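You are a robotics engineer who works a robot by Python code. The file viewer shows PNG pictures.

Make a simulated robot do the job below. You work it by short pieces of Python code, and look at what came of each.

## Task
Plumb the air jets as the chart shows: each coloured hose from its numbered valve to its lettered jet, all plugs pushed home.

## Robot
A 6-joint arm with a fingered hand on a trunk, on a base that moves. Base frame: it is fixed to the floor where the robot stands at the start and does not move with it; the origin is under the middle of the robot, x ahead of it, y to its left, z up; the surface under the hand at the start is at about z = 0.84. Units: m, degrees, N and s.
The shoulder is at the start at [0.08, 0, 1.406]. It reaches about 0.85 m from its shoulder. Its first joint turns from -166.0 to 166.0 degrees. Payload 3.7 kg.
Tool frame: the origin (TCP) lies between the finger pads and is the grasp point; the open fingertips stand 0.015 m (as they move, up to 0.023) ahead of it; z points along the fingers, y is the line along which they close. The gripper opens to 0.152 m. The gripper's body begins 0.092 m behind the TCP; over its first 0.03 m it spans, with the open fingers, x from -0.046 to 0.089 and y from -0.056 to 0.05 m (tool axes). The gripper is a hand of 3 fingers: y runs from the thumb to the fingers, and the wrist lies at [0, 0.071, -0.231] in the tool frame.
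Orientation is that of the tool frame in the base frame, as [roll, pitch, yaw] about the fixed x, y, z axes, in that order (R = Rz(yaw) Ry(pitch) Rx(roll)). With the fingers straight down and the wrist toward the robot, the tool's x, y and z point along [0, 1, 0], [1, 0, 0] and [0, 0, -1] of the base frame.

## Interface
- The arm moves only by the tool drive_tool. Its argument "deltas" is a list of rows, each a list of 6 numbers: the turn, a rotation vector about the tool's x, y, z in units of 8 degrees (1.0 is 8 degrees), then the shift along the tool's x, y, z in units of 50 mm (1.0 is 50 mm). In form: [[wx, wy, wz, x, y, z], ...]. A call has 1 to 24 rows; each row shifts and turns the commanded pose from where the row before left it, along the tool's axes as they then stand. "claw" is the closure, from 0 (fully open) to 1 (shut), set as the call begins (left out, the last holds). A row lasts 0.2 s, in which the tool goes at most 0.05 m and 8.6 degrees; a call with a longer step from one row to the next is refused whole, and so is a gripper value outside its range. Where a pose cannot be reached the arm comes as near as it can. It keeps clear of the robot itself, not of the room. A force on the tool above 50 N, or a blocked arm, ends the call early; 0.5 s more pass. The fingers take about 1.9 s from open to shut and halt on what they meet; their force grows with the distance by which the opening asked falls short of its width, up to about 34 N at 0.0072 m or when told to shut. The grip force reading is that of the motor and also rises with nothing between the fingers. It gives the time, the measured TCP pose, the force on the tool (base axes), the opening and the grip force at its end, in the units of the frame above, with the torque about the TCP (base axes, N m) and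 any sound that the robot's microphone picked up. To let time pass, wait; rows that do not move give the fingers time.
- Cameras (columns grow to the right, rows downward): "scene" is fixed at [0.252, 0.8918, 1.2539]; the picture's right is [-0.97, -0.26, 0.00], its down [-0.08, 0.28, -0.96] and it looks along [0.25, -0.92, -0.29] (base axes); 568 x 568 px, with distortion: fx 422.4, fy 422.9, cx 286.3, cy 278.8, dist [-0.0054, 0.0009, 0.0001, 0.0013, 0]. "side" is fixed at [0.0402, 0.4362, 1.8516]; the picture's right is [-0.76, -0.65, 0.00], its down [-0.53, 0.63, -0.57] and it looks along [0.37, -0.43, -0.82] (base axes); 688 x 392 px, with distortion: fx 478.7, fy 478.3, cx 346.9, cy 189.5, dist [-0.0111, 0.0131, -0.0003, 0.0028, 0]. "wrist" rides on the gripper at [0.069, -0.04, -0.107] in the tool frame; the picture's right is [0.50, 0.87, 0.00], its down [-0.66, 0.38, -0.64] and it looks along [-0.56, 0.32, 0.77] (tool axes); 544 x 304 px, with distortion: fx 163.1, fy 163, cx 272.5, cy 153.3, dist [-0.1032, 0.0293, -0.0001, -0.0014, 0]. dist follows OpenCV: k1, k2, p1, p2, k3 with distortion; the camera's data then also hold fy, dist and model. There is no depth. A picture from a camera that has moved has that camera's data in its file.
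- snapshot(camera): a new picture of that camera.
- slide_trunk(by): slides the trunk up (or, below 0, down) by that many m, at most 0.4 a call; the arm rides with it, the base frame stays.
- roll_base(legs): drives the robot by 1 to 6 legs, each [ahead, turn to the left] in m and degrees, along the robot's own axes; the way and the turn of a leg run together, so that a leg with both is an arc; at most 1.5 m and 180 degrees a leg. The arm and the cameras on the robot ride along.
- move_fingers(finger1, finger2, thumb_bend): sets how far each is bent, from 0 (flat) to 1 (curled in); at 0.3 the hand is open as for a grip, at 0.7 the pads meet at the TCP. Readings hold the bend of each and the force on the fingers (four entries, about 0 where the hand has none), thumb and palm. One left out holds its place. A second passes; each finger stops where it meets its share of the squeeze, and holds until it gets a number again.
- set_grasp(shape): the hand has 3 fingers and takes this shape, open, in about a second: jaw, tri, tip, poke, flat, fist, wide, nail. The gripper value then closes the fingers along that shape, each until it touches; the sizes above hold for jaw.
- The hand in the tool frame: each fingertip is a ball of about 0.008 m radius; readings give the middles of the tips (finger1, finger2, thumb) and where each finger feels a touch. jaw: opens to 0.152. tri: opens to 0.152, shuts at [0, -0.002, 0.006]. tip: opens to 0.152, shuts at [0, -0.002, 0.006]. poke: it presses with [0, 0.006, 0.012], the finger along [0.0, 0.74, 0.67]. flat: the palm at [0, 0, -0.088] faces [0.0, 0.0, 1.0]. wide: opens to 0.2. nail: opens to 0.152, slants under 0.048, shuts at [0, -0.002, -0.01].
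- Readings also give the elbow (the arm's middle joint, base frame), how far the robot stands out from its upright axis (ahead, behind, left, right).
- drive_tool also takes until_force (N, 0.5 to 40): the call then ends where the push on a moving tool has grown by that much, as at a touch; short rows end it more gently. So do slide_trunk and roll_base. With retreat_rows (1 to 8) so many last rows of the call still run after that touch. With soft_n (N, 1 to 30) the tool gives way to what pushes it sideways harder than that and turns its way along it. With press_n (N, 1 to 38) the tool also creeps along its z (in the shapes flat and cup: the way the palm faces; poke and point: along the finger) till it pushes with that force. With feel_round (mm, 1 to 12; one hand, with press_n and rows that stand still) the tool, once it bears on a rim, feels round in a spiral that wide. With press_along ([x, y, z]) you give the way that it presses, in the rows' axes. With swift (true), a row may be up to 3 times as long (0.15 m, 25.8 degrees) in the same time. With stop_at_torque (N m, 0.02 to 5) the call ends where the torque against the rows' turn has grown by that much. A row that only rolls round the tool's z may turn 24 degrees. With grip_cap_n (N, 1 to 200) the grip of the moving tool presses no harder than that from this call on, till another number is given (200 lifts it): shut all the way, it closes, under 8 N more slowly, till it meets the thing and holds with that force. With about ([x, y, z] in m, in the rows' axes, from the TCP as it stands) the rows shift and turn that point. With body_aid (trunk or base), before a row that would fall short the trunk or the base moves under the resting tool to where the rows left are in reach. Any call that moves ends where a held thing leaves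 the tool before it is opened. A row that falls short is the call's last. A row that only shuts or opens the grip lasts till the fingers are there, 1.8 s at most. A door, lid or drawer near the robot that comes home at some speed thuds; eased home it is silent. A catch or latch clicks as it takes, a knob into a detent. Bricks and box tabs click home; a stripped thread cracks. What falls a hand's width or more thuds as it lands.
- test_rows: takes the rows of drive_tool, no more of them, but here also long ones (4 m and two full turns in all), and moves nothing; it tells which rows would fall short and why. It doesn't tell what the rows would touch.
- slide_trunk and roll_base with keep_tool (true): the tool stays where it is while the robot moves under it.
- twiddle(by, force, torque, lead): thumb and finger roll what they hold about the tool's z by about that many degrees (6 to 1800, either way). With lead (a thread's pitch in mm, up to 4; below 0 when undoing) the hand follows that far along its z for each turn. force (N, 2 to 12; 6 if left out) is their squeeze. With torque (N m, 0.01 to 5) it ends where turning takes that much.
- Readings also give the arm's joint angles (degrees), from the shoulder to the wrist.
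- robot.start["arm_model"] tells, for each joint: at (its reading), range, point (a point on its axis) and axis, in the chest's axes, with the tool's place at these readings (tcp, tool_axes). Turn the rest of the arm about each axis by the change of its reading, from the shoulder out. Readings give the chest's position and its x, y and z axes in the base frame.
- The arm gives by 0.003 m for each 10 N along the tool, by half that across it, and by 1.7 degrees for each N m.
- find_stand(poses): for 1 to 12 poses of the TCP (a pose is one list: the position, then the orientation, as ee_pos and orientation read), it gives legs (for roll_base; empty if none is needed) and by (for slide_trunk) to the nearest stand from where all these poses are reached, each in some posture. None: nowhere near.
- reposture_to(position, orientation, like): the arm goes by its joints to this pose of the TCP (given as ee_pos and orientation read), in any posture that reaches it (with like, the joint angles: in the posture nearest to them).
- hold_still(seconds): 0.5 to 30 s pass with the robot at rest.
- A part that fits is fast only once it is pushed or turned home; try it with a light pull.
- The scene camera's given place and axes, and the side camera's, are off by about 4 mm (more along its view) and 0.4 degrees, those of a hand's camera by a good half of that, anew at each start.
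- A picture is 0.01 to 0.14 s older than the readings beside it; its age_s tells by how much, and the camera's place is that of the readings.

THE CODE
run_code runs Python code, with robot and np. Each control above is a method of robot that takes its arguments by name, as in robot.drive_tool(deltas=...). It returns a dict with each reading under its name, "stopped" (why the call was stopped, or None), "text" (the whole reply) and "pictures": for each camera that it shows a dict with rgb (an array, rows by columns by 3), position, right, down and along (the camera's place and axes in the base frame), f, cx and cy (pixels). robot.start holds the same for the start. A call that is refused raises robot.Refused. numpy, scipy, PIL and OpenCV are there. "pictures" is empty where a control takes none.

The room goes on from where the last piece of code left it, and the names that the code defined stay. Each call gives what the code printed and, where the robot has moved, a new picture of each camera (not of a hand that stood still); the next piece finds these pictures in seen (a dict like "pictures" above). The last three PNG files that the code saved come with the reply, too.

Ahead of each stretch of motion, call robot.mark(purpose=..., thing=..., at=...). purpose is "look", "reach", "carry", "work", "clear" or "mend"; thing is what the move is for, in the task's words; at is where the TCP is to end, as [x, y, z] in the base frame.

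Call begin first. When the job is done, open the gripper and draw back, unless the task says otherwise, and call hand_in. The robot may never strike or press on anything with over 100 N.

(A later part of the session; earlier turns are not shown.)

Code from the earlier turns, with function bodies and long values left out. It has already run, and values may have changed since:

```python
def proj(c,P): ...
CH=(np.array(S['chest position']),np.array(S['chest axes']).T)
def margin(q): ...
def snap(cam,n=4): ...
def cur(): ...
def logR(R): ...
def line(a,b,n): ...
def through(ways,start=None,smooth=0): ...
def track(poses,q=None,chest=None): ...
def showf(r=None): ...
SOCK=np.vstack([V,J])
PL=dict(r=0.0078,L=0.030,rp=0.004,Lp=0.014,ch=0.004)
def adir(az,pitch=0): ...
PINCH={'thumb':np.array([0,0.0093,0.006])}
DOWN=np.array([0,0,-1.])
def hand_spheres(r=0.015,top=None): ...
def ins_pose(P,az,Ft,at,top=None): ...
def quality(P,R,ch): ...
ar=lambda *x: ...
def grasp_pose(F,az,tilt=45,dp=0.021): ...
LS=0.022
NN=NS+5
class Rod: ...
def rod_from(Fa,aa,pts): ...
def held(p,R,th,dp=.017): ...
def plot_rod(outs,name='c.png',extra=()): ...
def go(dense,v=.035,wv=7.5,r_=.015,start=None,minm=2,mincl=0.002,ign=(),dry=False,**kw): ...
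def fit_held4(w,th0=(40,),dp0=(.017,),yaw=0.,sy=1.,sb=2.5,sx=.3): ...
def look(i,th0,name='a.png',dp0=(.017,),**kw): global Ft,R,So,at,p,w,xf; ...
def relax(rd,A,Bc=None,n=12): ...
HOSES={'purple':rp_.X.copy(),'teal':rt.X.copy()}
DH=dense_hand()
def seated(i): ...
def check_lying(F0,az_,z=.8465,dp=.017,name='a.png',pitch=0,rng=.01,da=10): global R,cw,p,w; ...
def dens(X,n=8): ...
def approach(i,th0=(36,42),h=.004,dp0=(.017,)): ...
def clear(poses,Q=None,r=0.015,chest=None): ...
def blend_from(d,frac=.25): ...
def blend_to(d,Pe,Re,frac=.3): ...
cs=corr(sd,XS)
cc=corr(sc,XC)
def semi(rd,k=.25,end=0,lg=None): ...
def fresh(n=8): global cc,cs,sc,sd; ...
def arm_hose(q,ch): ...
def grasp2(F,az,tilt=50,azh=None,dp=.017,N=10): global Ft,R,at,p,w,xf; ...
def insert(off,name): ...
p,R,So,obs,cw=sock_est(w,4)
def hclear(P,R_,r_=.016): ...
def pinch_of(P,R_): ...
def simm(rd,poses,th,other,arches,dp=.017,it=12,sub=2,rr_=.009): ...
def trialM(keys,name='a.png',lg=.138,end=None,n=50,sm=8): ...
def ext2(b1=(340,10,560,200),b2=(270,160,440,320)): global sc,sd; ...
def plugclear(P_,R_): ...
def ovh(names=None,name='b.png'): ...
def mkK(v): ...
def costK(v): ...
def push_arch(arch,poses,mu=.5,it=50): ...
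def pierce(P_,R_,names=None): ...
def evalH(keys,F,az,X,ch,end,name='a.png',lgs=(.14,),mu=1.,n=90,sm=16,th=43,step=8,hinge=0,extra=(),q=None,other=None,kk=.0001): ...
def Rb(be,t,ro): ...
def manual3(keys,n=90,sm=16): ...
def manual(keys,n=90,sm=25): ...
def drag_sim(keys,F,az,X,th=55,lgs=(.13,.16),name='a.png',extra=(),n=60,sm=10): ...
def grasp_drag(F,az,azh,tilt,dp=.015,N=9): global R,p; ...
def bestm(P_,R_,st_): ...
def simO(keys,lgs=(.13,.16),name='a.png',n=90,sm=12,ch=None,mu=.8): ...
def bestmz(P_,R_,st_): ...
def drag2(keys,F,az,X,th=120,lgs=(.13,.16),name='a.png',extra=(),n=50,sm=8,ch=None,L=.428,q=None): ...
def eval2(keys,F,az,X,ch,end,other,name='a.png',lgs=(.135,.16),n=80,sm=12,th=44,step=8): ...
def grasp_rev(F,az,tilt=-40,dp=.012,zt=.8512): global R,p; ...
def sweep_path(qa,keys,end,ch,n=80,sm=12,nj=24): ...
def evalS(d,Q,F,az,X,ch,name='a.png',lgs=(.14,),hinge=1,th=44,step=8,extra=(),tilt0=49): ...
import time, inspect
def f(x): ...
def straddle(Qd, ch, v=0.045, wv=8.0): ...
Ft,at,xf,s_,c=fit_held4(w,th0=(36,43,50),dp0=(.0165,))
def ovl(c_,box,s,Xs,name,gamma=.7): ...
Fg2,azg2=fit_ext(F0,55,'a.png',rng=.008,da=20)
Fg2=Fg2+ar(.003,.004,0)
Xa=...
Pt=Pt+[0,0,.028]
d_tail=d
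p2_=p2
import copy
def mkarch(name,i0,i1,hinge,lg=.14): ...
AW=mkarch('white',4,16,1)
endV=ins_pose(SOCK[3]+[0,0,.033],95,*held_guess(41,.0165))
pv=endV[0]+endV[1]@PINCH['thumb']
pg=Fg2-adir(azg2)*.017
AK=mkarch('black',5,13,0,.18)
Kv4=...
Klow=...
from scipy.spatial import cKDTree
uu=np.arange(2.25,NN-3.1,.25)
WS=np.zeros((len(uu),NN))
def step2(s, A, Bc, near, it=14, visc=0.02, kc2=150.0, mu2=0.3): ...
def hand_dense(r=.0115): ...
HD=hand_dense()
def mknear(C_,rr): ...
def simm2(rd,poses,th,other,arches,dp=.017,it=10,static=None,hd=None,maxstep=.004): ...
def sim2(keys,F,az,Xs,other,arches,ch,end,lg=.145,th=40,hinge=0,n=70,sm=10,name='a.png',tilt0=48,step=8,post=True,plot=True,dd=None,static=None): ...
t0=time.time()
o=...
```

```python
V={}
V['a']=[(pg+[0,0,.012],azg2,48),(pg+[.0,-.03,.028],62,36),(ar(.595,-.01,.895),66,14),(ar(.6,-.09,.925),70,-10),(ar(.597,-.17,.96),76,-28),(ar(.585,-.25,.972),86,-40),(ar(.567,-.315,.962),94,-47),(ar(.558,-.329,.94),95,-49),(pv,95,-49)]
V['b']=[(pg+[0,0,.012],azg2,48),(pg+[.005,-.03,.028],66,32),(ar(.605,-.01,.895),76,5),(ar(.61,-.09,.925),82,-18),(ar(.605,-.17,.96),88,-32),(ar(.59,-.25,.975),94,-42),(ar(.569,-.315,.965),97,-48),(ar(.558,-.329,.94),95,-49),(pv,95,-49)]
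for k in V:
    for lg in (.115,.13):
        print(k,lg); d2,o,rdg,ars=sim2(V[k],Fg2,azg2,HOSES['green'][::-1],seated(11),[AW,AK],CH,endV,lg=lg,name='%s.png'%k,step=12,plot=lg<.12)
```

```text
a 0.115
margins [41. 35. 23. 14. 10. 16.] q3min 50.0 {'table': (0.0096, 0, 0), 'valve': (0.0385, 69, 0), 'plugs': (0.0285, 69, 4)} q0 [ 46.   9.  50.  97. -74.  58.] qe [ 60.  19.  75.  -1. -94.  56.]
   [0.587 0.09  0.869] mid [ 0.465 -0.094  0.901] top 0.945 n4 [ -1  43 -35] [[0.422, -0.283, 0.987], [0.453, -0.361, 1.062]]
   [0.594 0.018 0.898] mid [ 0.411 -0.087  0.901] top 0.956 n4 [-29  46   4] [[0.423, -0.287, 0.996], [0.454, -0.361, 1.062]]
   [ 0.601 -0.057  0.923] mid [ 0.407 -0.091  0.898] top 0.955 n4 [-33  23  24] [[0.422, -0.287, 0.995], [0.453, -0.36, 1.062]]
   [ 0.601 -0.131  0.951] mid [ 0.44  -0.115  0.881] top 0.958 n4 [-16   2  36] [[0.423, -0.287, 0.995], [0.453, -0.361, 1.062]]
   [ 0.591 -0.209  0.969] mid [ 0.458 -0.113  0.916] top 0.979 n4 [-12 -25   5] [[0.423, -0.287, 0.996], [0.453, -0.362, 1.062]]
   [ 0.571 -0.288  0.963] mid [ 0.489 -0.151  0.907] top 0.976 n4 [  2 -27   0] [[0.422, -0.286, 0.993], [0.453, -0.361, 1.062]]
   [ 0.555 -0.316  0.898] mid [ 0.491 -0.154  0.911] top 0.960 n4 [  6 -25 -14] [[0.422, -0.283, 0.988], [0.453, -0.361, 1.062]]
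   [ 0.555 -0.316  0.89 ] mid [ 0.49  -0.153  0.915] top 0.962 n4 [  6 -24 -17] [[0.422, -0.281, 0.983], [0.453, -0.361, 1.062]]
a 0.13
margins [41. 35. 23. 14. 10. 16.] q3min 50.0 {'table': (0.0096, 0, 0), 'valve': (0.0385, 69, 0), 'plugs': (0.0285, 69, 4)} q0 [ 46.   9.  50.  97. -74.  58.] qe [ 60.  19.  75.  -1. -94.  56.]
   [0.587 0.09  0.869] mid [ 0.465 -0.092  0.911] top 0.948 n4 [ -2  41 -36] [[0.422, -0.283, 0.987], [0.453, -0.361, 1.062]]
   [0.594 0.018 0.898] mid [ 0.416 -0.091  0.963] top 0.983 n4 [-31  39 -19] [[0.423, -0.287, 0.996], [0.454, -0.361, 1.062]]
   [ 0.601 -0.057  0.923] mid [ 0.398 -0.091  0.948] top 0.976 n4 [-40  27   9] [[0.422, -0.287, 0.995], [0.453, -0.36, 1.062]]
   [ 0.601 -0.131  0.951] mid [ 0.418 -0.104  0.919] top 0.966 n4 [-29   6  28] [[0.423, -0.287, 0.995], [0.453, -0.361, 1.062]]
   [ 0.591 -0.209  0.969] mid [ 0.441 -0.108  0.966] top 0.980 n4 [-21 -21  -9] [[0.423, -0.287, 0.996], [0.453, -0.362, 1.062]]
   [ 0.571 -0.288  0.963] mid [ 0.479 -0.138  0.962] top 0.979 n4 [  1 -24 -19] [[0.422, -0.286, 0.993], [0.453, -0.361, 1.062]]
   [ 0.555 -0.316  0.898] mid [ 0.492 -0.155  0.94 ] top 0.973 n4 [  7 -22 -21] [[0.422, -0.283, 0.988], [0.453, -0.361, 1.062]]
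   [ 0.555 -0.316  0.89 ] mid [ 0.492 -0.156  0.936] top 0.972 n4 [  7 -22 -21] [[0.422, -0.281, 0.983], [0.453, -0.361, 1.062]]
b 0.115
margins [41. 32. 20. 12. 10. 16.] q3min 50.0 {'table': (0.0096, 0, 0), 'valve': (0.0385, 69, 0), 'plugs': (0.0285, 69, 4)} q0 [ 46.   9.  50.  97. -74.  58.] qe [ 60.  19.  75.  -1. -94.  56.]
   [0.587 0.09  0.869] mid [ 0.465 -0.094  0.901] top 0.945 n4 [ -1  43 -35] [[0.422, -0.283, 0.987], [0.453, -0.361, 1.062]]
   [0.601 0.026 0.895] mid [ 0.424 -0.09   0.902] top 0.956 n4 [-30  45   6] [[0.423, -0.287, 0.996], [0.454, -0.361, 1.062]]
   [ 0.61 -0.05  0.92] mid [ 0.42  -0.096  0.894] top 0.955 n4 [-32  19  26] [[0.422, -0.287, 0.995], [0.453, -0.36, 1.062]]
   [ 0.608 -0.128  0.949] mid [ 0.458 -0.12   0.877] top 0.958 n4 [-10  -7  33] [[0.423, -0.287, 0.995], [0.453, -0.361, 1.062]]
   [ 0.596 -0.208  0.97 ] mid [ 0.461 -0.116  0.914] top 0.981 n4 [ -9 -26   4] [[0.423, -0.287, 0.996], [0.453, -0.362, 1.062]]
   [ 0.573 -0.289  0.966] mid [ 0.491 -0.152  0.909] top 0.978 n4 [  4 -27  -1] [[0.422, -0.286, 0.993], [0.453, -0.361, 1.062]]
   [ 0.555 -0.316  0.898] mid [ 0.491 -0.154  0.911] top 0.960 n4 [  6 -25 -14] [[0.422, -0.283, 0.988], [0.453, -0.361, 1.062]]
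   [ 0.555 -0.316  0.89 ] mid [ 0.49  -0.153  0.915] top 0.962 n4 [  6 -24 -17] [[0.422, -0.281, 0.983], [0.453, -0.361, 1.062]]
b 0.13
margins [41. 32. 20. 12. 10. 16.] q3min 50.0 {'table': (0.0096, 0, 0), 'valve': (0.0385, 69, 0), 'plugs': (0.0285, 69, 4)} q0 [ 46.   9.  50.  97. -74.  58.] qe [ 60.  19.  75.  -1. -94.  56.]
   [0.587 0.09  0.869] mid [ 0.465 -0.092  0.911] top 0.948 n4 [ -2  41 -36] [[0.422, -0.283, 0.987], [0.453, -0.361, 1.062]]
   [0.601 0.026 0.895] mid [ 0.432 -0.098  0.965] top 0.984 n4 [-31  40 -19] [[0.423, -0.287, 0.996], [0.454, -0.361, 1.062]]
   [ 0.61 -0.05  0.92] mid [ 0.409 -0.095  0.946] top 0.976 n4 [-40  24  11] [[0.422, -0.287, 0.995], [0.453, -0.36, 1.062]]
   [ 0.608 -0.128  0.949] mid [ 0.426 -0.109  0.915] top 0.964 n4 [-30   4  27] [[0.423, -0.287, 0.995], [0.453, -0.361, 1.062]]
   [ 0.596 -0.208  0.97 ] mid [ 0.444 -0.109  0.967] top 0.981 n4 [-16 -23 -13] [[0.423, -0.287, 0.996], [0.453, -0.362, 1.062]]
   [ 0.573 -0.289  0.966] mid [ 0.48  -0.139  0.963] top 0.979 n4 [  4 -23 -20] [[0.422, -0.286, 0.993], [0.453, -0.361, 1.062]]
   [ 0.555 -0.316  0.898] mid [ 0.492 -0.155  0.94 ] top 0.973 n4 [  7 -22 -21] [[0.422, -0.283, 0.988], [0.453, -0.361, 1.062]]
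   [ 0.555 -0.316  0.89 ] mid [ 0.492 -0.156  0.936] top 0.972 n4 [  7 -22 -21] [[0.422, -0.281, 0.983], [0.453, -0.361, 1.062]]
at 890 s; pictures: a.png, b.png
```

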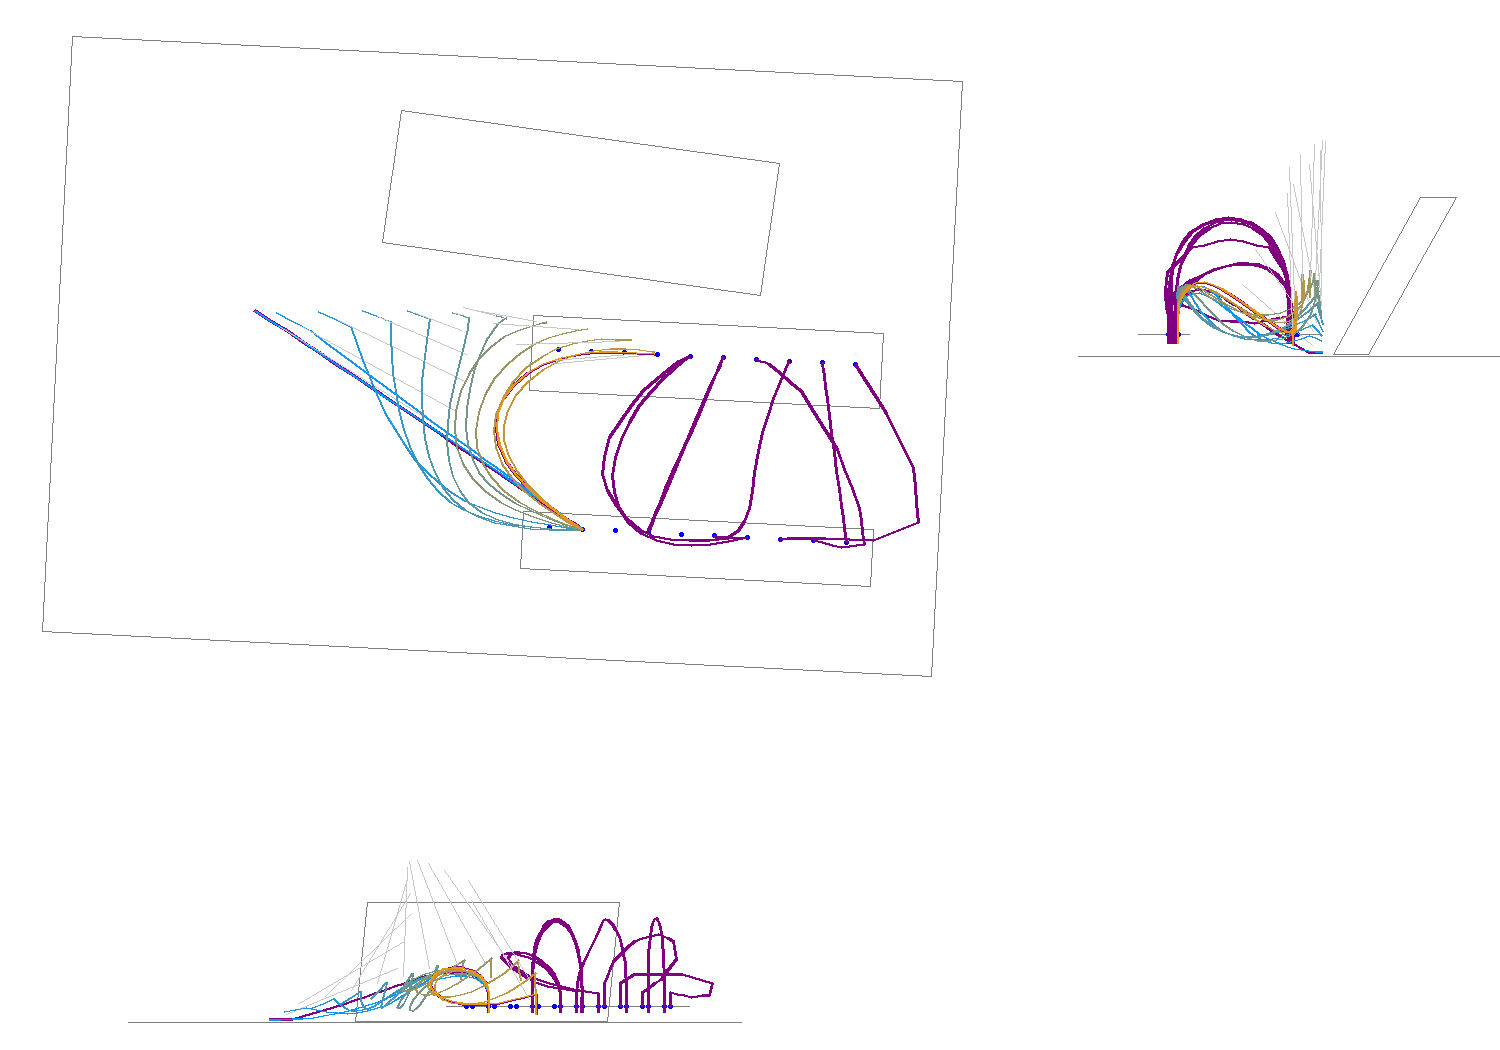

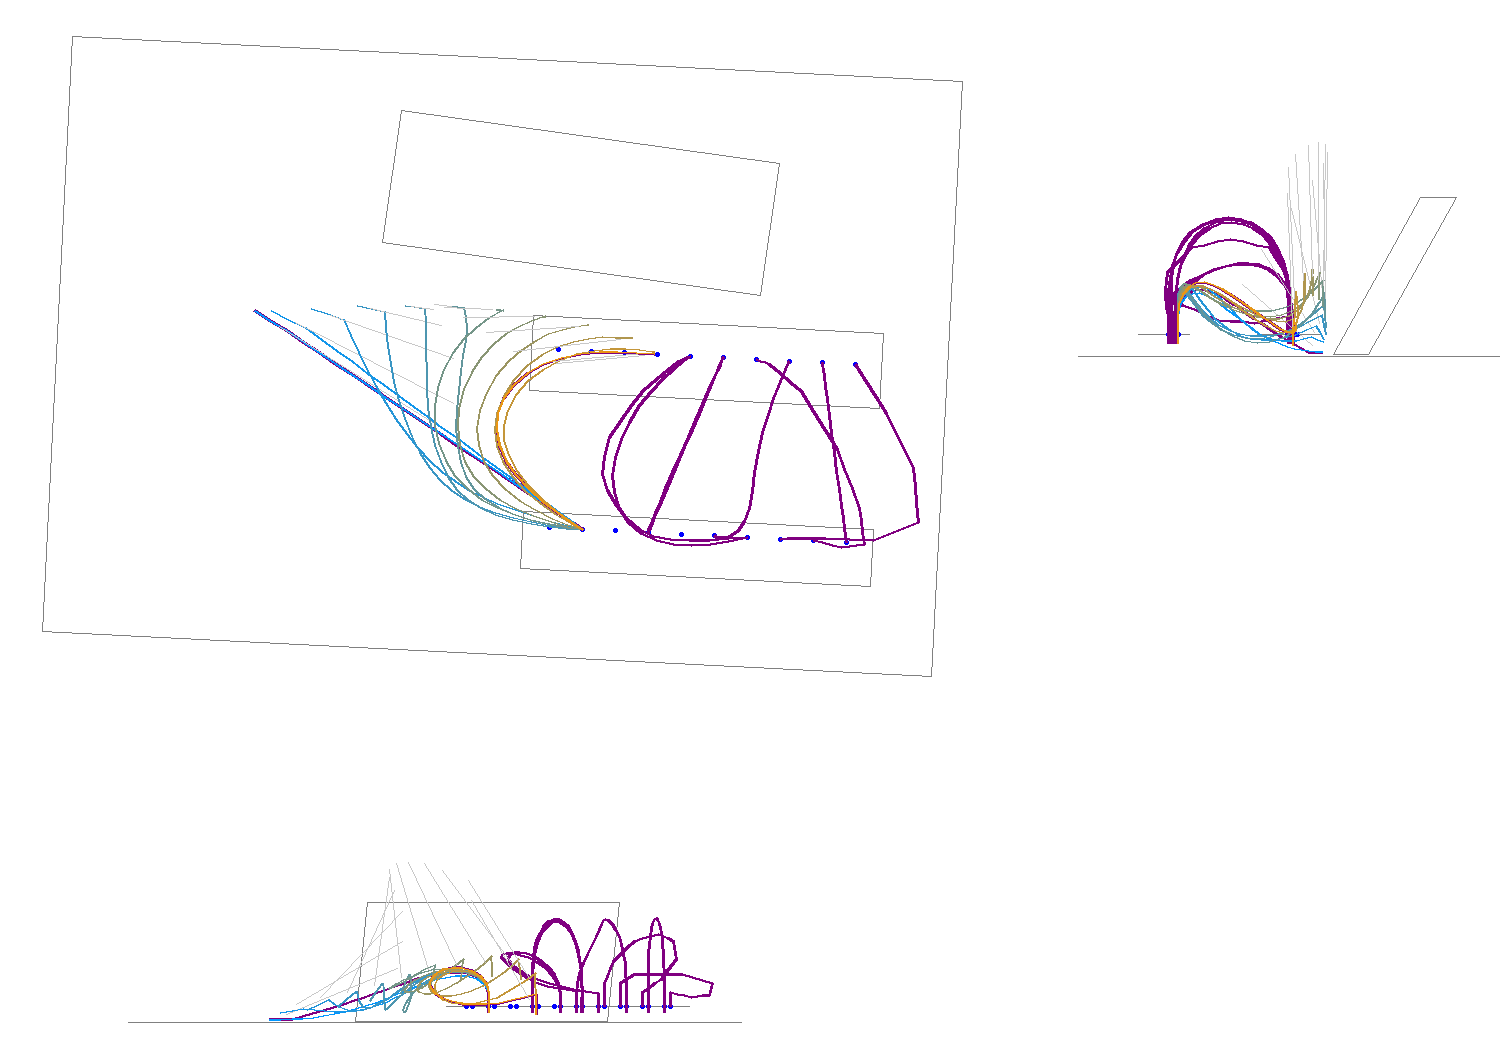

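```python
def hose_px(c_,box,col='green'):
    im=c_['rgb'].astype(float); r_,g_,b_=im[...,0],im[...,1],im[...,2]
    s_={'green':g_-np.maximum(r_,b_*1.25),'yellow':np.minimum(r_,g_)-b_*1.6,'red':r_-1.6*g_,'blue':b_-1.25*r_}[col]
    out=[]
    for x in range(box[0],box[2]):
        v=np.maximum(s_[box[1]:box[3],x]-8,0)
        if v.max()>6:
            j=v.argmax(); k=np.arange(max(0,j-3),min(len(v),j+4)); out.append((x,box[1]+(v[k]*k).sum()/v[k].sum()))
    return np.array(out)
A_=hose_px(cs,(276,152,416,220)); B_=hose_px(cc,(243,258,343,340)); print(len(A_),len(B_))
def cdist(c_,X_,U):
    Y=proj(c_,dens(X_,12)); return cKDTree(Y).query(U)[0]
tab=[]
for L_ in (.424,.428,.432,.436,.44):
    row=[]
    for lg in (.10,.115,.13,.145,.16,.18):
        rd=Rod(rod_from(SOCK[11],DOWN,Xa),lg,.15,.9,L_); semi(rd,.0001,1); relax(rd,seated(11),(Fg2,adir(azg2)),10)
        row.append('%.2f/%.2f'%(np.sqrt((cdist(cs,rd.X,A_)**2).mean()),np.sqrt((cdist(cc,rd.X,B_)**2).mean())))
    print(L_,row)
```

```text
140 100
0.424 ['7.48/9.83', '5.06/6.43', '3.65/4.46', '2.82/3.32', '2.26/2.57', '1.74/1.96']
0.428 ['7.96/10.56', '4.97/6.37', '3.20/3.88', '2.28/2.60', '1.73/1.91', '1.34/1.56']
0.432 ['7.71/10.41', '5.03/6.53', '2.77/3.32', '1.72/1.88', '1.24/1.34', '1.09/1.46']
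0.436 ['7.42/10.20', '5.28/6.95', '2.38/2.83', '1.20/1.19', '0.91/1.13', '1.16/1.79']
0.44 ['7.19/10.01', '5.73/7.65', '2.07/2.45', '0.83/0.82', '1.00/1.50', '1.55/2.40']
at 890 s; pictures: none, as the robot has not moved
```

```python
p,R=cur()
robot.mark(purpose='reach',thing='free plug of the green hose',at=[float(v) for v in Pt])
r=go(through([(p2_,R)])+list(d_tail[1:]),.04,8,ign=('plugs','jet'))
if r is not None:
    Fn,azn=check_lying(Fg2,azg2,rng=.008,da=6)
```

```text
rows 27 margin 7.0 step 14.7 q3min 57 {'table': (0.026, 26, 0), 'jet': (0.0228, 0, 4), 'plugs': (-0.0037, 0, 4), 'column': (0.0395, 4, 18)} qend [ 46.   6.  58.  96. -74.  63.]
t 896.6 stop None pos [0.584, 0.092, 0.8839] rpy [-132.2, 0.1, -31.9] F [0.2, 0.5, -0.4] w 0.0378 ff 0.1 q [46.2, 6.0, 0.0, 58.3, 95.3, -74.2, 63.9] chest [0.121, -0.0601, 1.4686]
plug [0.596  0.1092 0.8465] az 60.5 score 0.47 | hand az 58.0; tips behind front 24.6, side 0.1, above axis 26.7 mm
at 897 s; pictures: scene, wrist, side, a.png
```

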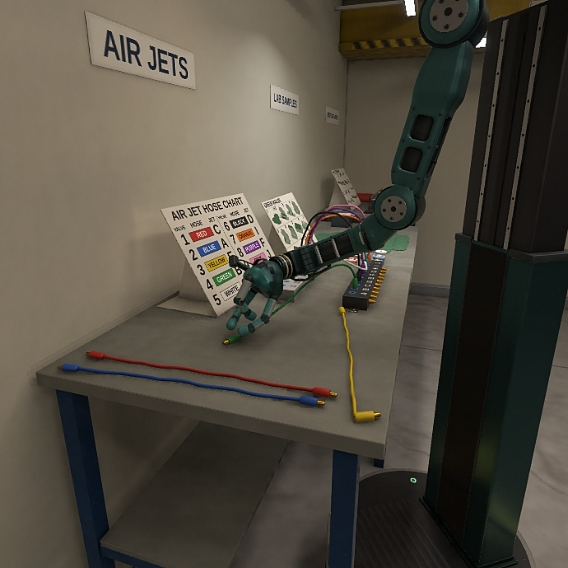

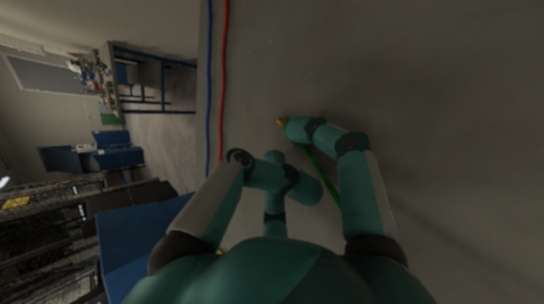

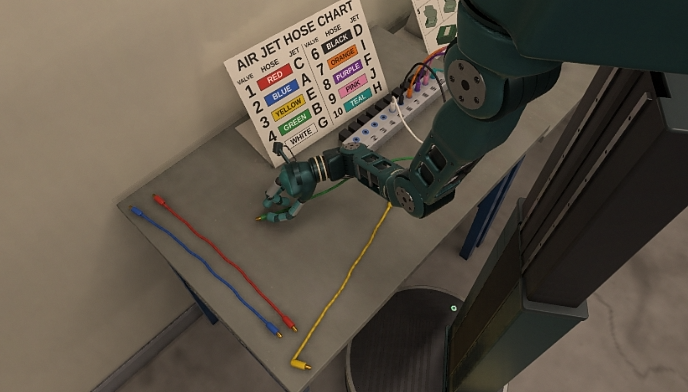

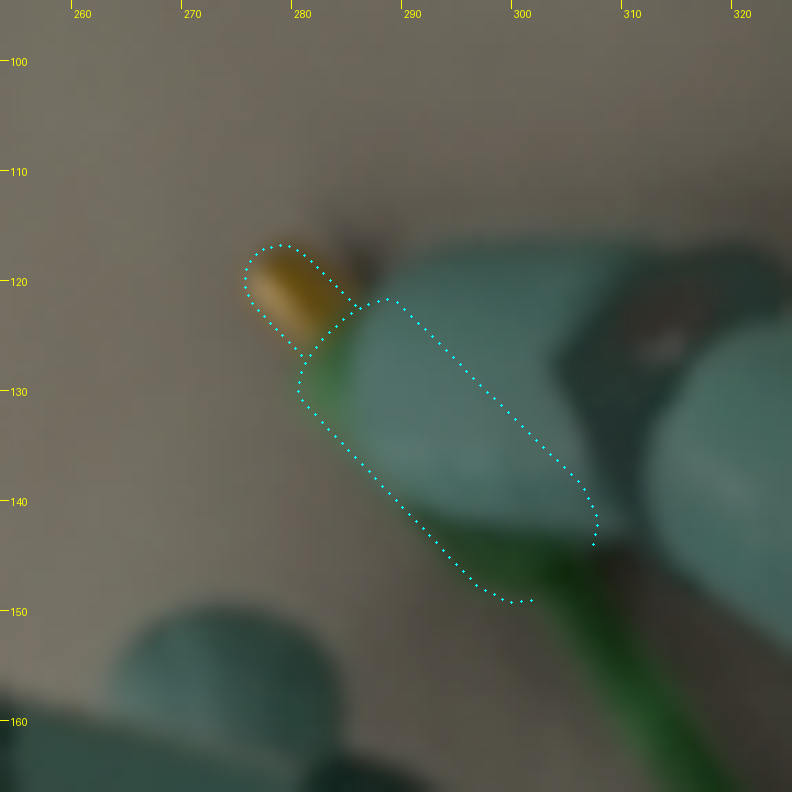

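```python
for t in (45,46,48): 
    P_,R_=grasp_pose(Fn,azn,t,.016); print(t,hclear(P_,R_),arm_hose(quality(P_,R_,CH)[1],CH),quality(P_,R_,CH)[0])
robot.mark(purpose='reach',thing='free plug of the green hose',at=[float(v) for v in grasp_pose(Fn,azn,47,.016)[0]])
r=grasp2(Fn,azn-1,47,dp=.016,N=9)
```

```text
45 (-0.003, 24, {'table': -0.002}) 0.006 26.176347359120932
46 (-0.004, 24, {'table': -0.002}) 0.001 24.134752398286288
48 (-0.01, 39, {'table': -0.002}) -0.007 19.444387507806304
rows 4 margin 40.2 step 4.3 q3min 45 {'table': (0.002, 3, 0)} qend [ 45.  11.  46.  97. -75.  56.]
t 898.0 stop None pos [0.5877, 0.0952, 0.8618] rpy [-133.0, 0.0, -30.9] F [0.2, 0.8, -0.2] w 0.0375 ff 0.1 q [45.0, 10.5, 0.0, 46.4, 96.8, -74.5, 56.3] chest [0.1212, -0.0601, 1.4686]
t 899.2 stop None pos [0.5886, 0.0948, 0.8597] rpy [-132.6, -0.1, -30.8] F [0.4, -0.2, 9.9] w 0.0373 ff 4.8 q [45.1, 11.5, 0.0, 43.8, 97.4, -74.8, 54.6] chest [0.118, -0.0606, 1.4685]
bend [0.65, 0.65, 1.0] forces [4.6, 5.2, 0.0, 0.1, 0.1, 0.0] tips [[0.0159, 0.0089, 0.0056], [-0.0157, 0.0092, 0.0051], [-0.0005, 0.0301, -0.0402]] {'touch': [[0.0156, 0.0146, 0.013], [-0.0181, 0.0154, 0.0113], None]}
plug [0.5941 0.1087 0.8465] az 60.9 score 0.49 | hand az 59.2; tips behind front 17.8, side -1.4, above axis 3.0 mm
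bend [0.68, 0.67, 1.0] forces [14.0, 14.9, 0.1, 0.0, 0.0, 0.0] tips [[0.0124, 0.0072, 0.0052], [-0.0124, 0.007, 0.004], [-0.0005, 0.0299, -0.0387]] {'touch': [[0.009, 0.0089, 0.0066], [-0.0086, 0.0087, 0.0054], None]}
[42.3 16.  -1.2 -0.8 -0.1] 0.46
at 900 s; pictures: scene, wrist, side, b.png, a.png
```

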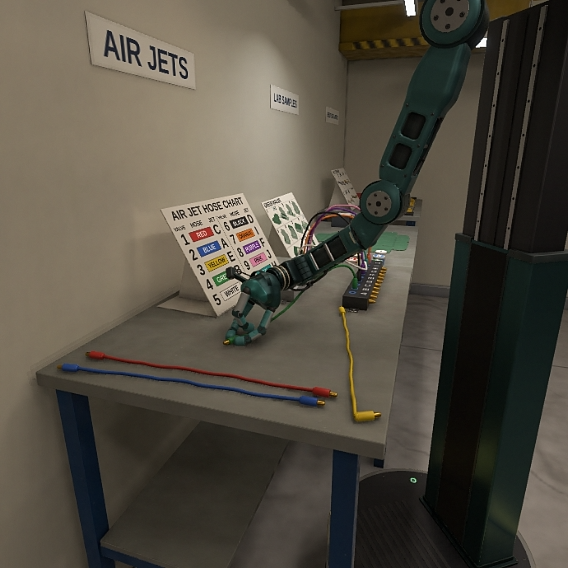

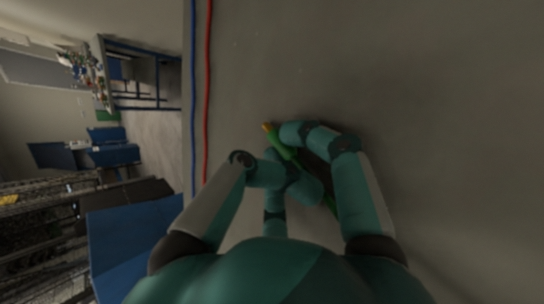

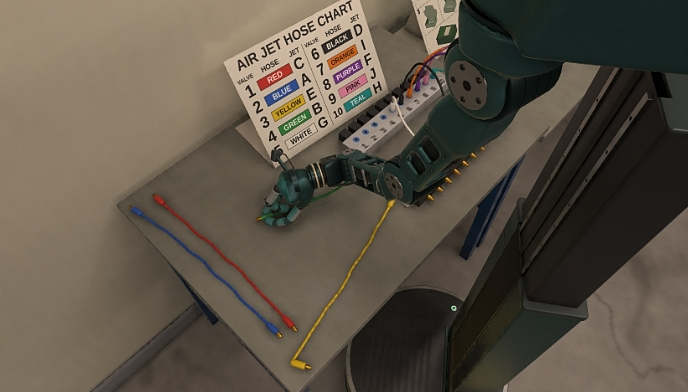

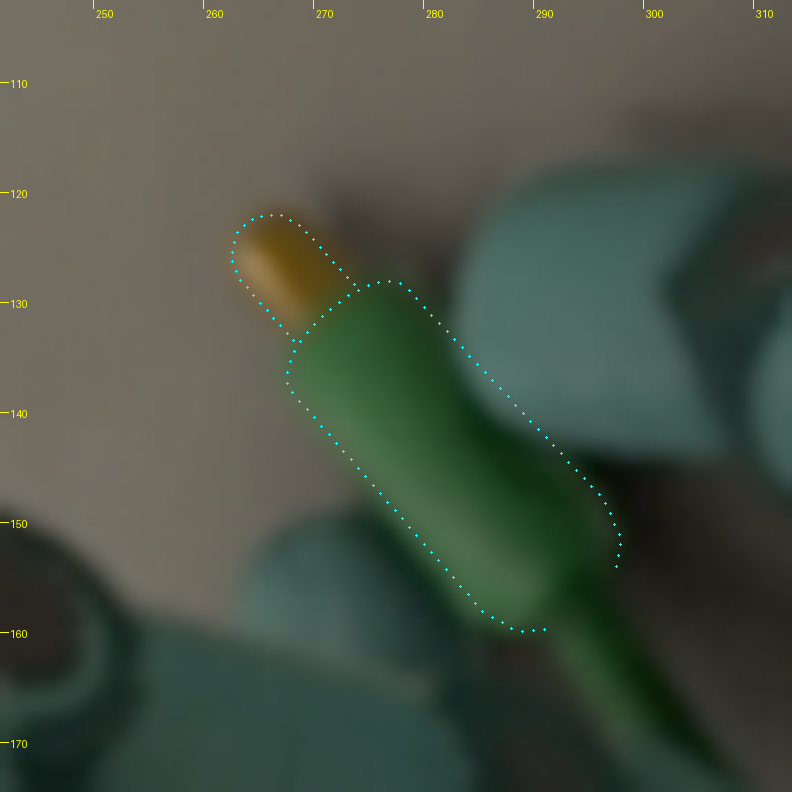

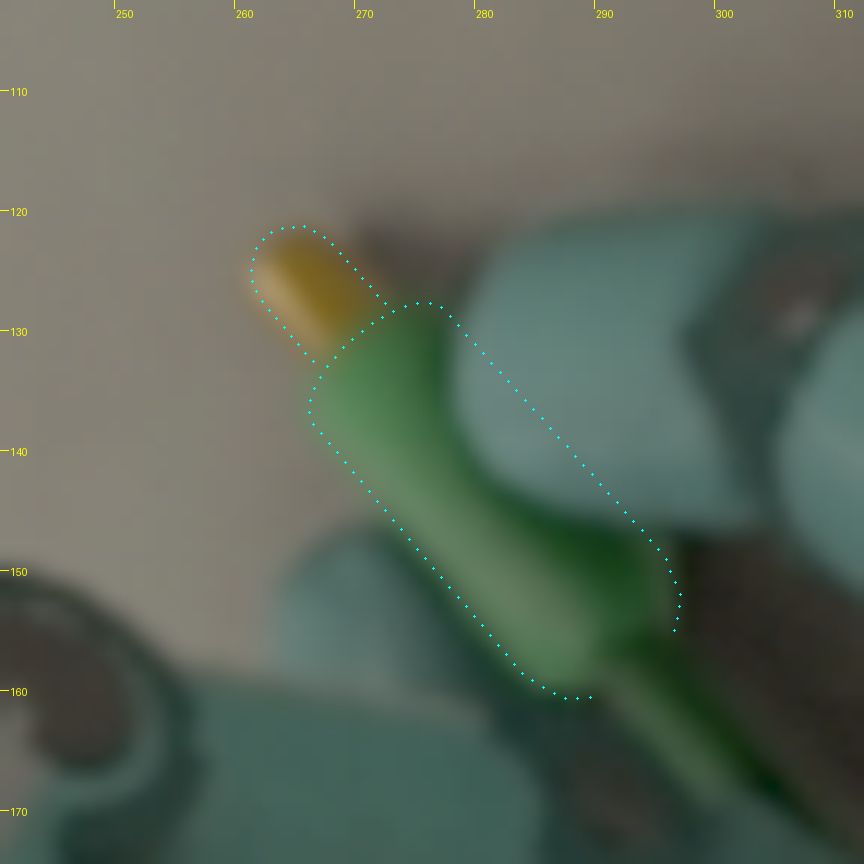

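```python
endV=ins_pose(SOCK[3]+[0,0,.033],95,Ft,at); pv=endV[0]+endV[1]@PINCH['thumb']; pg=p+R@PINCH['thumb']
Klow=[(pg,59,47),(pg+[0,-.004,.03],59,47),(pg+[-.003,-.025,.08],59,44),(ar(.585,-.02,.975),60,25),(ar(.59,-.13,.995),61,-3),(ar(.588,-.22,.99),69,-26),(ar(.575,-.29,.975),83,-41),(ar(.559,-.326,.948),93,-47),(pv,95,-48)]
dG=blend_to(blend_from(manual(Klow,n=80,sm=10),.15),*endV,.12)
d2,o,rdg,ars=sim2(None,Fn,59,HOSES['green'][::-1],seated(11),[AW,AK],CH,endV,lg=.145,th=42,dd=dG,tilt0=47,plot=False)
robot.mark(purpose='carry',thing='green hose to valve 4',at=[float(v) for v in endV[0]])
r=go(dG[:42],.025,6.5,ign=('table',),mincl=.002); showf()
fresh(4); ovl(cc,(220,190,420,350),6,[o[3+41][2]],'a.png'); ovl(cs,(260,60,480,230),5,[o[3+41][2]],'b.png')
```

```text
margins [40. 41. 37. 29. 21. 13.  8.  7.  9. 16.] q3min 43.0 {'table': (-0.0021, 0, 0), 'valve': (0.0387, 79, 4), 'plugs': (0.0243, 79, 4)} q0 [ 45.  12.  43.  98. -75.  54.] qe [ 60.  19.  75.  -1. -92.  55.]
   [0.588 0.096 0.858] mid [ 0.466 -0.088  0.905] top 0.943 n4 [ -3  40 -37] [[0.422, -0.282, 0.986], [0.453, -0.361, 1.062]]
   [0.587 0.082 0.91 ] mid [ 0.463 -0.099  0.95 ] top 0.968 n4 [ -3  41 -36] [[0.422, -0.286, 0.994], [0.453, -0.361, 1.062]]
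   [0.586 0.05  0.949] mid [ 0.452 -0.12   1.003] top 1.006 n4 [ -7  39 -37] [[0.422, -0.287, 0.995], [0.453, -0.36, 1.062]]
   [0.587 0.004 0.974] mid [ 0.441 -0.147  1.044] top 1.044 n4 [-11  36 -37] [[0.422, -0.286, 0.993], [0.453, -0.361, 1.062]]
   [ 0.589 -0.045  0.99 ] mid [ 0.405 -0.139  1.055] top 1.055 n4 [-30  32 -28] [[0.422, -0.286, 0.994], [0.453, -0.36, 1.062]]
   [ 0.592 -0.096  0.998] mid [ 0.407 -0.167  1.075] top 1.078 n4 [-29  31 -29] [[0.422, -0.287, 0.994], [0.453, -0.361, 1.062]]
   [ 0.593 -0.149  1.   ] mid [ 0.409 -0.19   1.086] top 1.092 n4 [-28  31 -29] [[0.422, -0.287, 0.994], [0.453, -0.36, 1.062]]
   [ 0.592 -0.201  0.994] mid [ 0.414 -0.208  1.09 ] top 1.097 n4 [-27  31 -31] [[0.423, -0.286, 0.993], [0.453, -0.361, 1.062]]
   [ 0.582 -0.253  0.982] mid [ 0.42  -0.222  1.091] top 1.097 n4 [-23  29 -35] [[0.422, -0.286, 0.994], [0.453, -0.361, 1.062]]
   [ 0.567 -0.299  0.96 ] mid [ 0.429 -0.244  1.088] top 1.092 n4 [-14  33 -38] [[0.422, -0.283, 0.988], [0.453, -0.361, 1.062]]
   [ 0.555 -0.321  0.915] mid [ 0.446 -0.278  1.073] top 1.073 n4 [ -5  40 -36] [[0.422, -0.282, 0.984], [0.453, -0.361, 1.062]]
   [ 0.555 -0.321  0.89 ] mid [ 0.461 -0.281  1.061] top 1.061 n4 [ -2  41 -36] [[0.422, -0.282, 0.986], [0.453, -0.361, 1.062]]
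   [ 0.555 -0.321  0.89 ] mid [ 0.461 -0.281  1.061] top 1.061 n4 [ -2  41 -36] [[0.422, -0.282, 0.984], [0.453, -0.361, 1.062]]
rows 12 margin 12.2 step 11.5 q3min 50 {'table': (0.0103, 0, 0)} qend [  54.   19.   94.   43. -103.  110.]
t 902.9 stop None pos [0.5935, -0.1032, 0.9981] rpy [-177.8, -0.1, -28.9] F [0.2, 0.4, 0.0] w 0.0364 ff 9.7 q [53.7, 18.5, 0.0, 94.4, 43.1, -102.7, 110.0] chest [0.1197, -0.0597, 1.4678]
bend [0.68, 0.67, 1.0] forces [9.3, 9.7, 0.1, 0.0, 0.1, 0.0] tips [[0.0124, 0.0072, 0.0052], [-0.0124, 0.007, 0.004], [-0.0005, 0.0299, -0.0387]] {'touch': [[0.0062, 0.008, 0.0062], [-0.0078, 0.0077, 0.0049], None]}
at 903 s; pictures: scene, wrist, side, a.png, b.png
```

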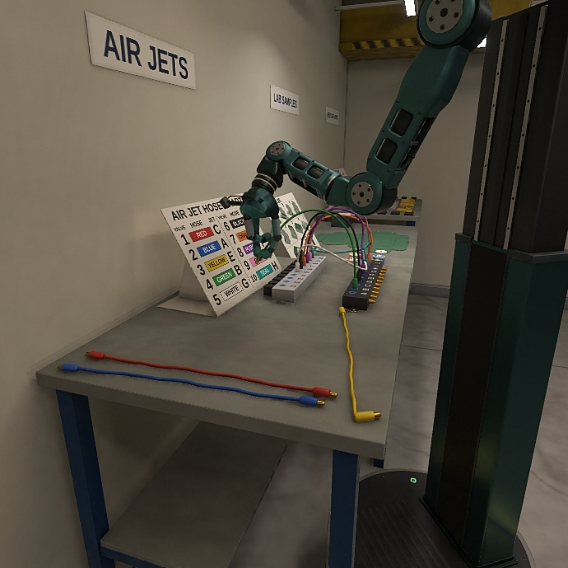

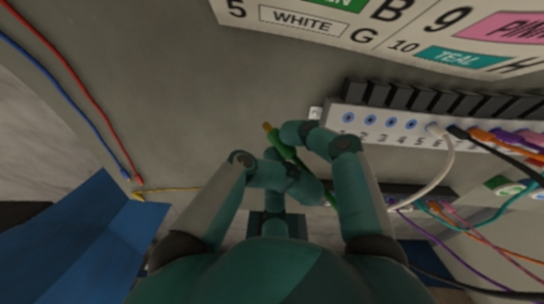

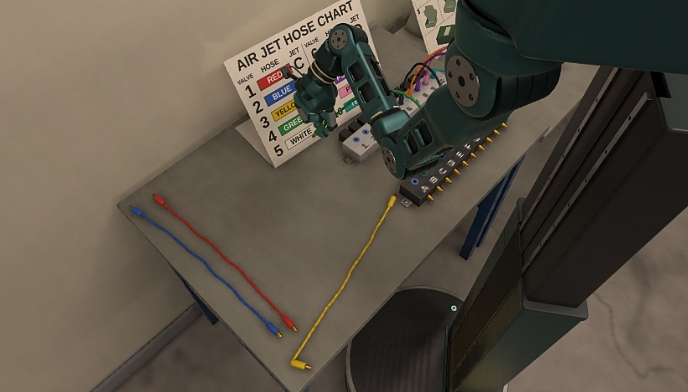

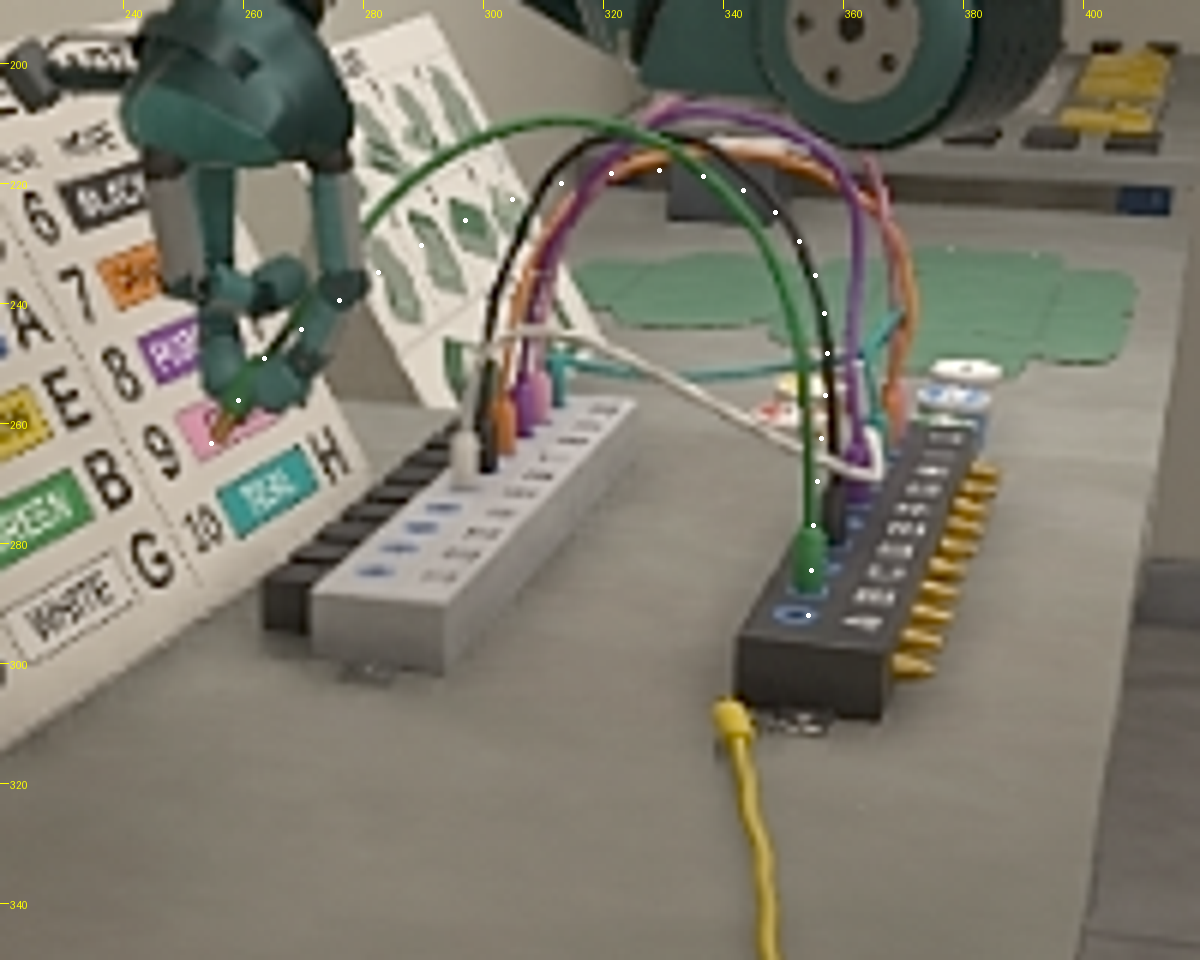

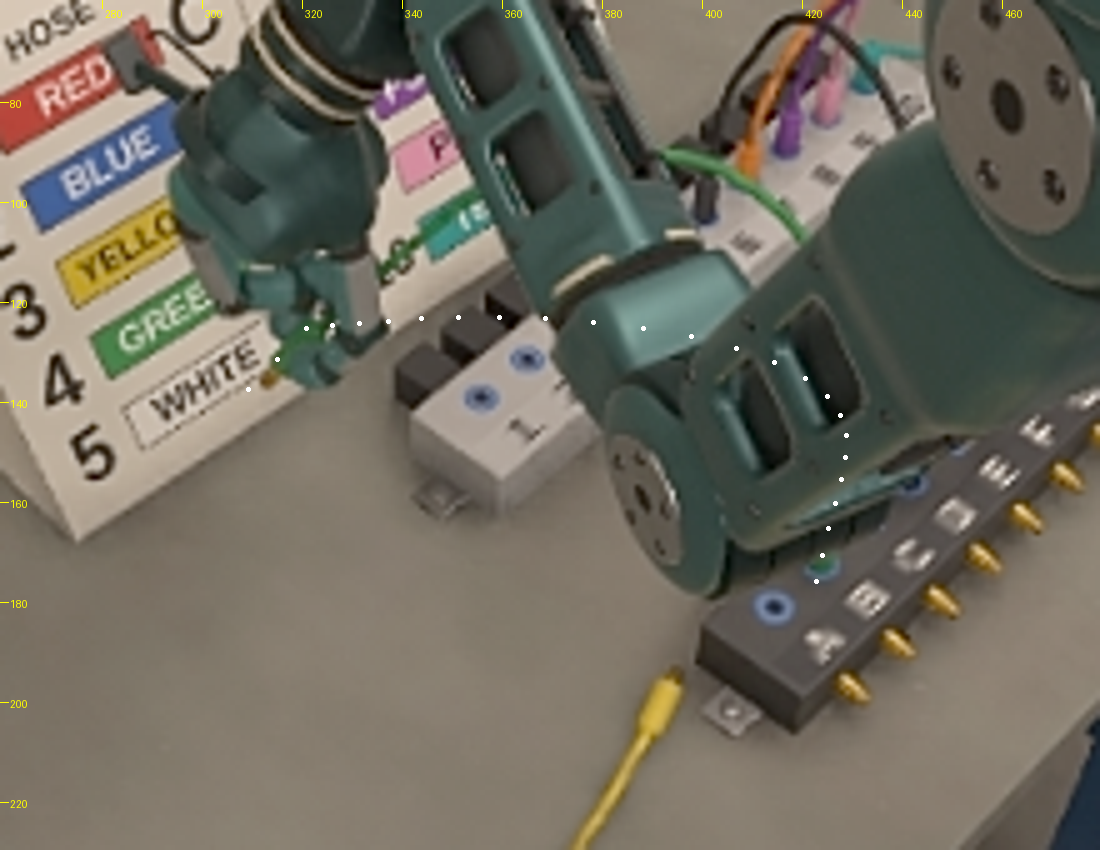

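```python
w=snap('wrist',6); Ft,at,xf,s_,c=fit_held4(w,th0=(38,44),dp0=(.016,)); print(np.round(xf,1),round(s_,2))
endV=ins_pose(SOCK[3]+[0,0,.033],95,Ft,at)
rest=blend_to(blend_from(dG[41:],.3),*endV,.4)
r=go(rest,.024,6.5); showf()
if r is not None: look(3,(38,44),dp0=(.016,))
```

```text
[39.1 16.2 -1.  -0.8 -0.1] 0.51
rows 12 margin 6.2 step 7.9 q3min 74 {'valve': (0.0384, 11, 4), 'plugs': (0.0242, 11, 4)} qend [ 62.  20.  75.   1. -95.  54.]
t 905.9 stop None pos [0.555, -0.3197, 0.9232] rpy [140.8, -0.7, 5.8] F [-0.1, 0.2, -0.7] w 0.0364 ff 8.4 q [61.6, 19.9, 0.0, 74.8, 1.1, -94.6, 53.5] chest [0.1198, -0.0596, 1.4678]
bend [0.68, 0.67, 1.0] forces [8.0, 9.0, 0.0, 0.1, 0.0, 0.0] tips [[0.0124, 0.0072, 0.0052], [-0.0113, 0.0073, 0.0053], [-0.0005, 0.0299, -0.0387]] {'touch': [[0.0068, 0.0075, 0.0074], [-0.0066, 0.0086, 0.0056], None]}
fit [39.9 15.8 -0.7 -0.8 -0.1] 0.54 rings [-0.3  0.8 -0.7] [('2', 0.85), ('3', 0.86), ('4', 0.86)] | tip-socket mm [ 0.6  0.3 18.6] axis deg [-0.2  0.7]
at 907 s; pictures: scene, wrist, side, a.png
```

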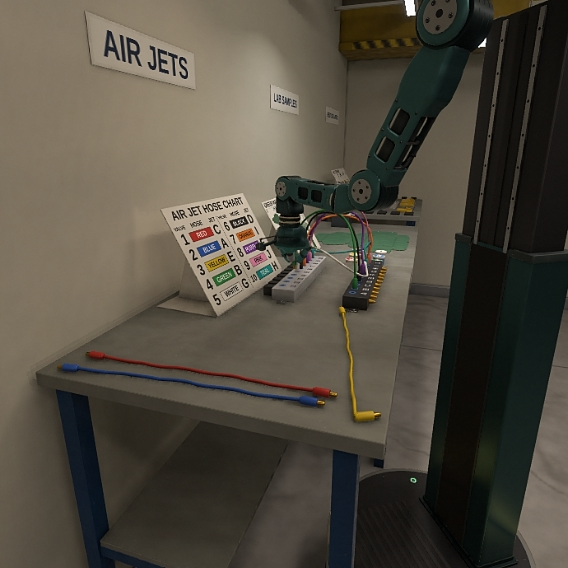

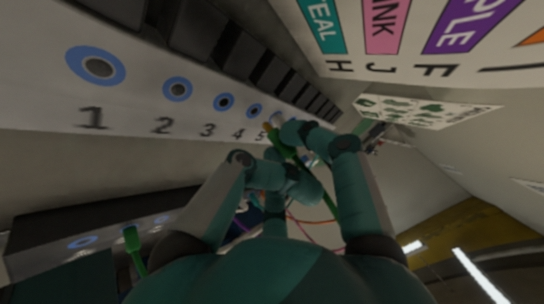

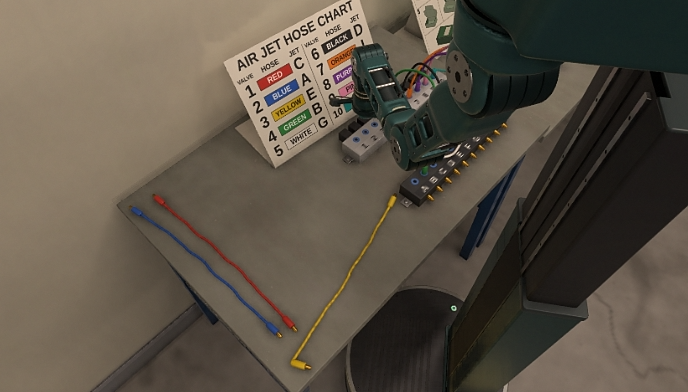

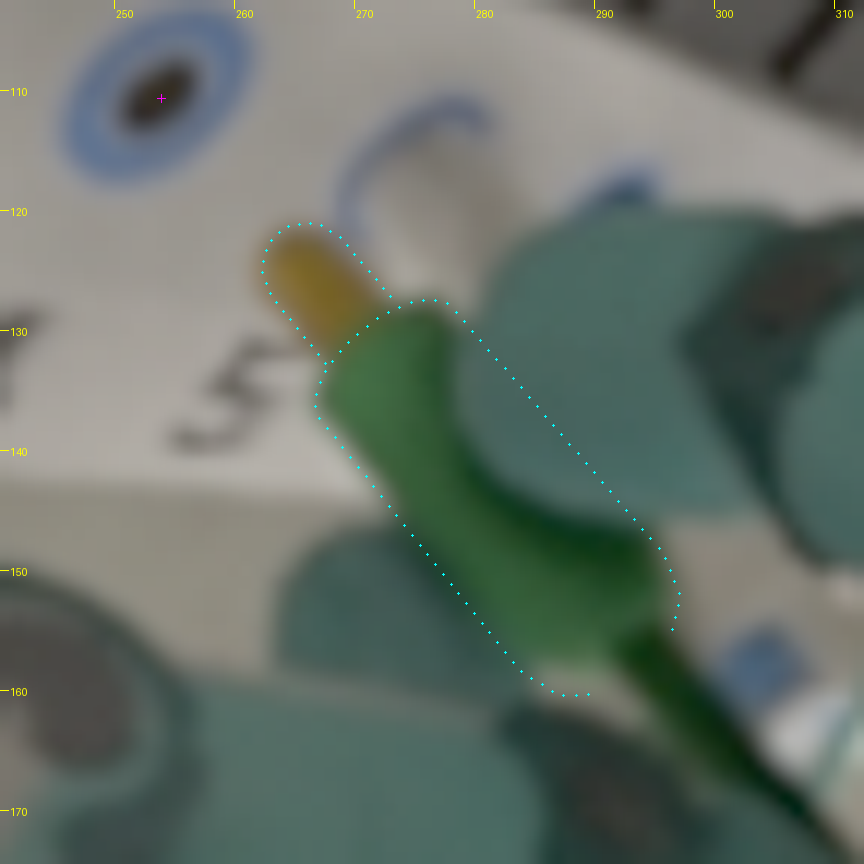

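```python
approach(3,th0=(38,43),dp0=(.016,))
tip=p+R@(Ft+at*PL['Lp']); off=(tip-So)[:2]
if np.linalg.norm(off)<.002: r=insert(tuple(off*.9),'push the green plug home in valve 4')
```

```text
t 910.8 stop None pos [0.5537, -0.3198, 0.9087] rpy [140.3, -0.8, 5.7] F [-0.7, 0.1, -0.1] w 0.0364 ff 8.6 q [61.5, 19.7, 0.0, 71.7, 0.7, -91.0, 53.7] chest [0.1196, -0.0597, 1.4678]
bend [0.68, 0.67, 1.0] forces [8.2, 8.8, 0.1, 0.0, 0.1, 0.0] tips [[0.0124, 0.0072, 0.0052], [-0.0113, 0.0073, 0.0053], [-0.0005, 0.0299, -0.0387]] {'touch': [[0.0063, 0.008, 0.0075], [-0.0071, 0.008, 0.0059], None]}
fit [39.4 15.9 -0.9 -0.7 -0.1] 0.53 rings [-0.6  0.8 -0.7] [('2', 0.84), ('3', 0.85), ('4', 0.75)] | tip-socket mm [-0.8  0.   3.5] axis deg [ 0.1 -0.3]
t 912.8 stop stopped in row 7: the force on the tool changed by as much as was asked; the commanded pose now lies on the row's line, as far along as the tool got F [0.3, 1.0, 0.6] T [0.0, 0.0, 0.01] ff [8.8, 9.1, 0.1] heard None | front gap [ 1.6 -0.3 11.6] touch [ 1.  -0.7 27.4] tipsx [ 12.4 -11.3]
t 914.3 stop None F [-0.4, 1.5, 7.9] T [-0.07, 0.02, -0.01] ff [10.0, 9.9, 0.0] heard None | front gap [ 1.9 -1.2  9.9] touch [ 1.3 -1.4 25.9] tipsx [ 12.4 -12.1]
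t 915.3 stop None F [0.8, 0.2, 8.0] T [-0.1, -0.02, 0.02] ff [16.0, 15.6, 0.1] heard None | front gap [ 1.6 -1.2  9.4] touch [ 2.  -0.7 25.1] tipsx [ 12.4 -10.8]
t 917.4 stop None F [-1.9, 4.3, 13.5] T [-0.12, -0.02, 0.0] ff [16.8, 19.3, 0.0] heard snap | front gap [ 1.2  1.4 -2.4] touch [ 1.6  3.2 14.5] tipsx [11.9 -9.2]
bend [0.68, 0.7, 1.0] forces [16.8, 19.3, 0.0, 0.0, 0.1, 0.0] tips [[0.0119, 0.0061, 0.0045], [-0.0092, 0.0062, 0.0034], [0.0005, 0.0297, -0.0414]] {'touch': [[0.0071, 0.0082, 0.0046], [-0.0055, 0.0067, 0.0036], None], 'heard': 'snap'}
at 917 s; pictures: scene, wrist, side, b.png, a.png
```

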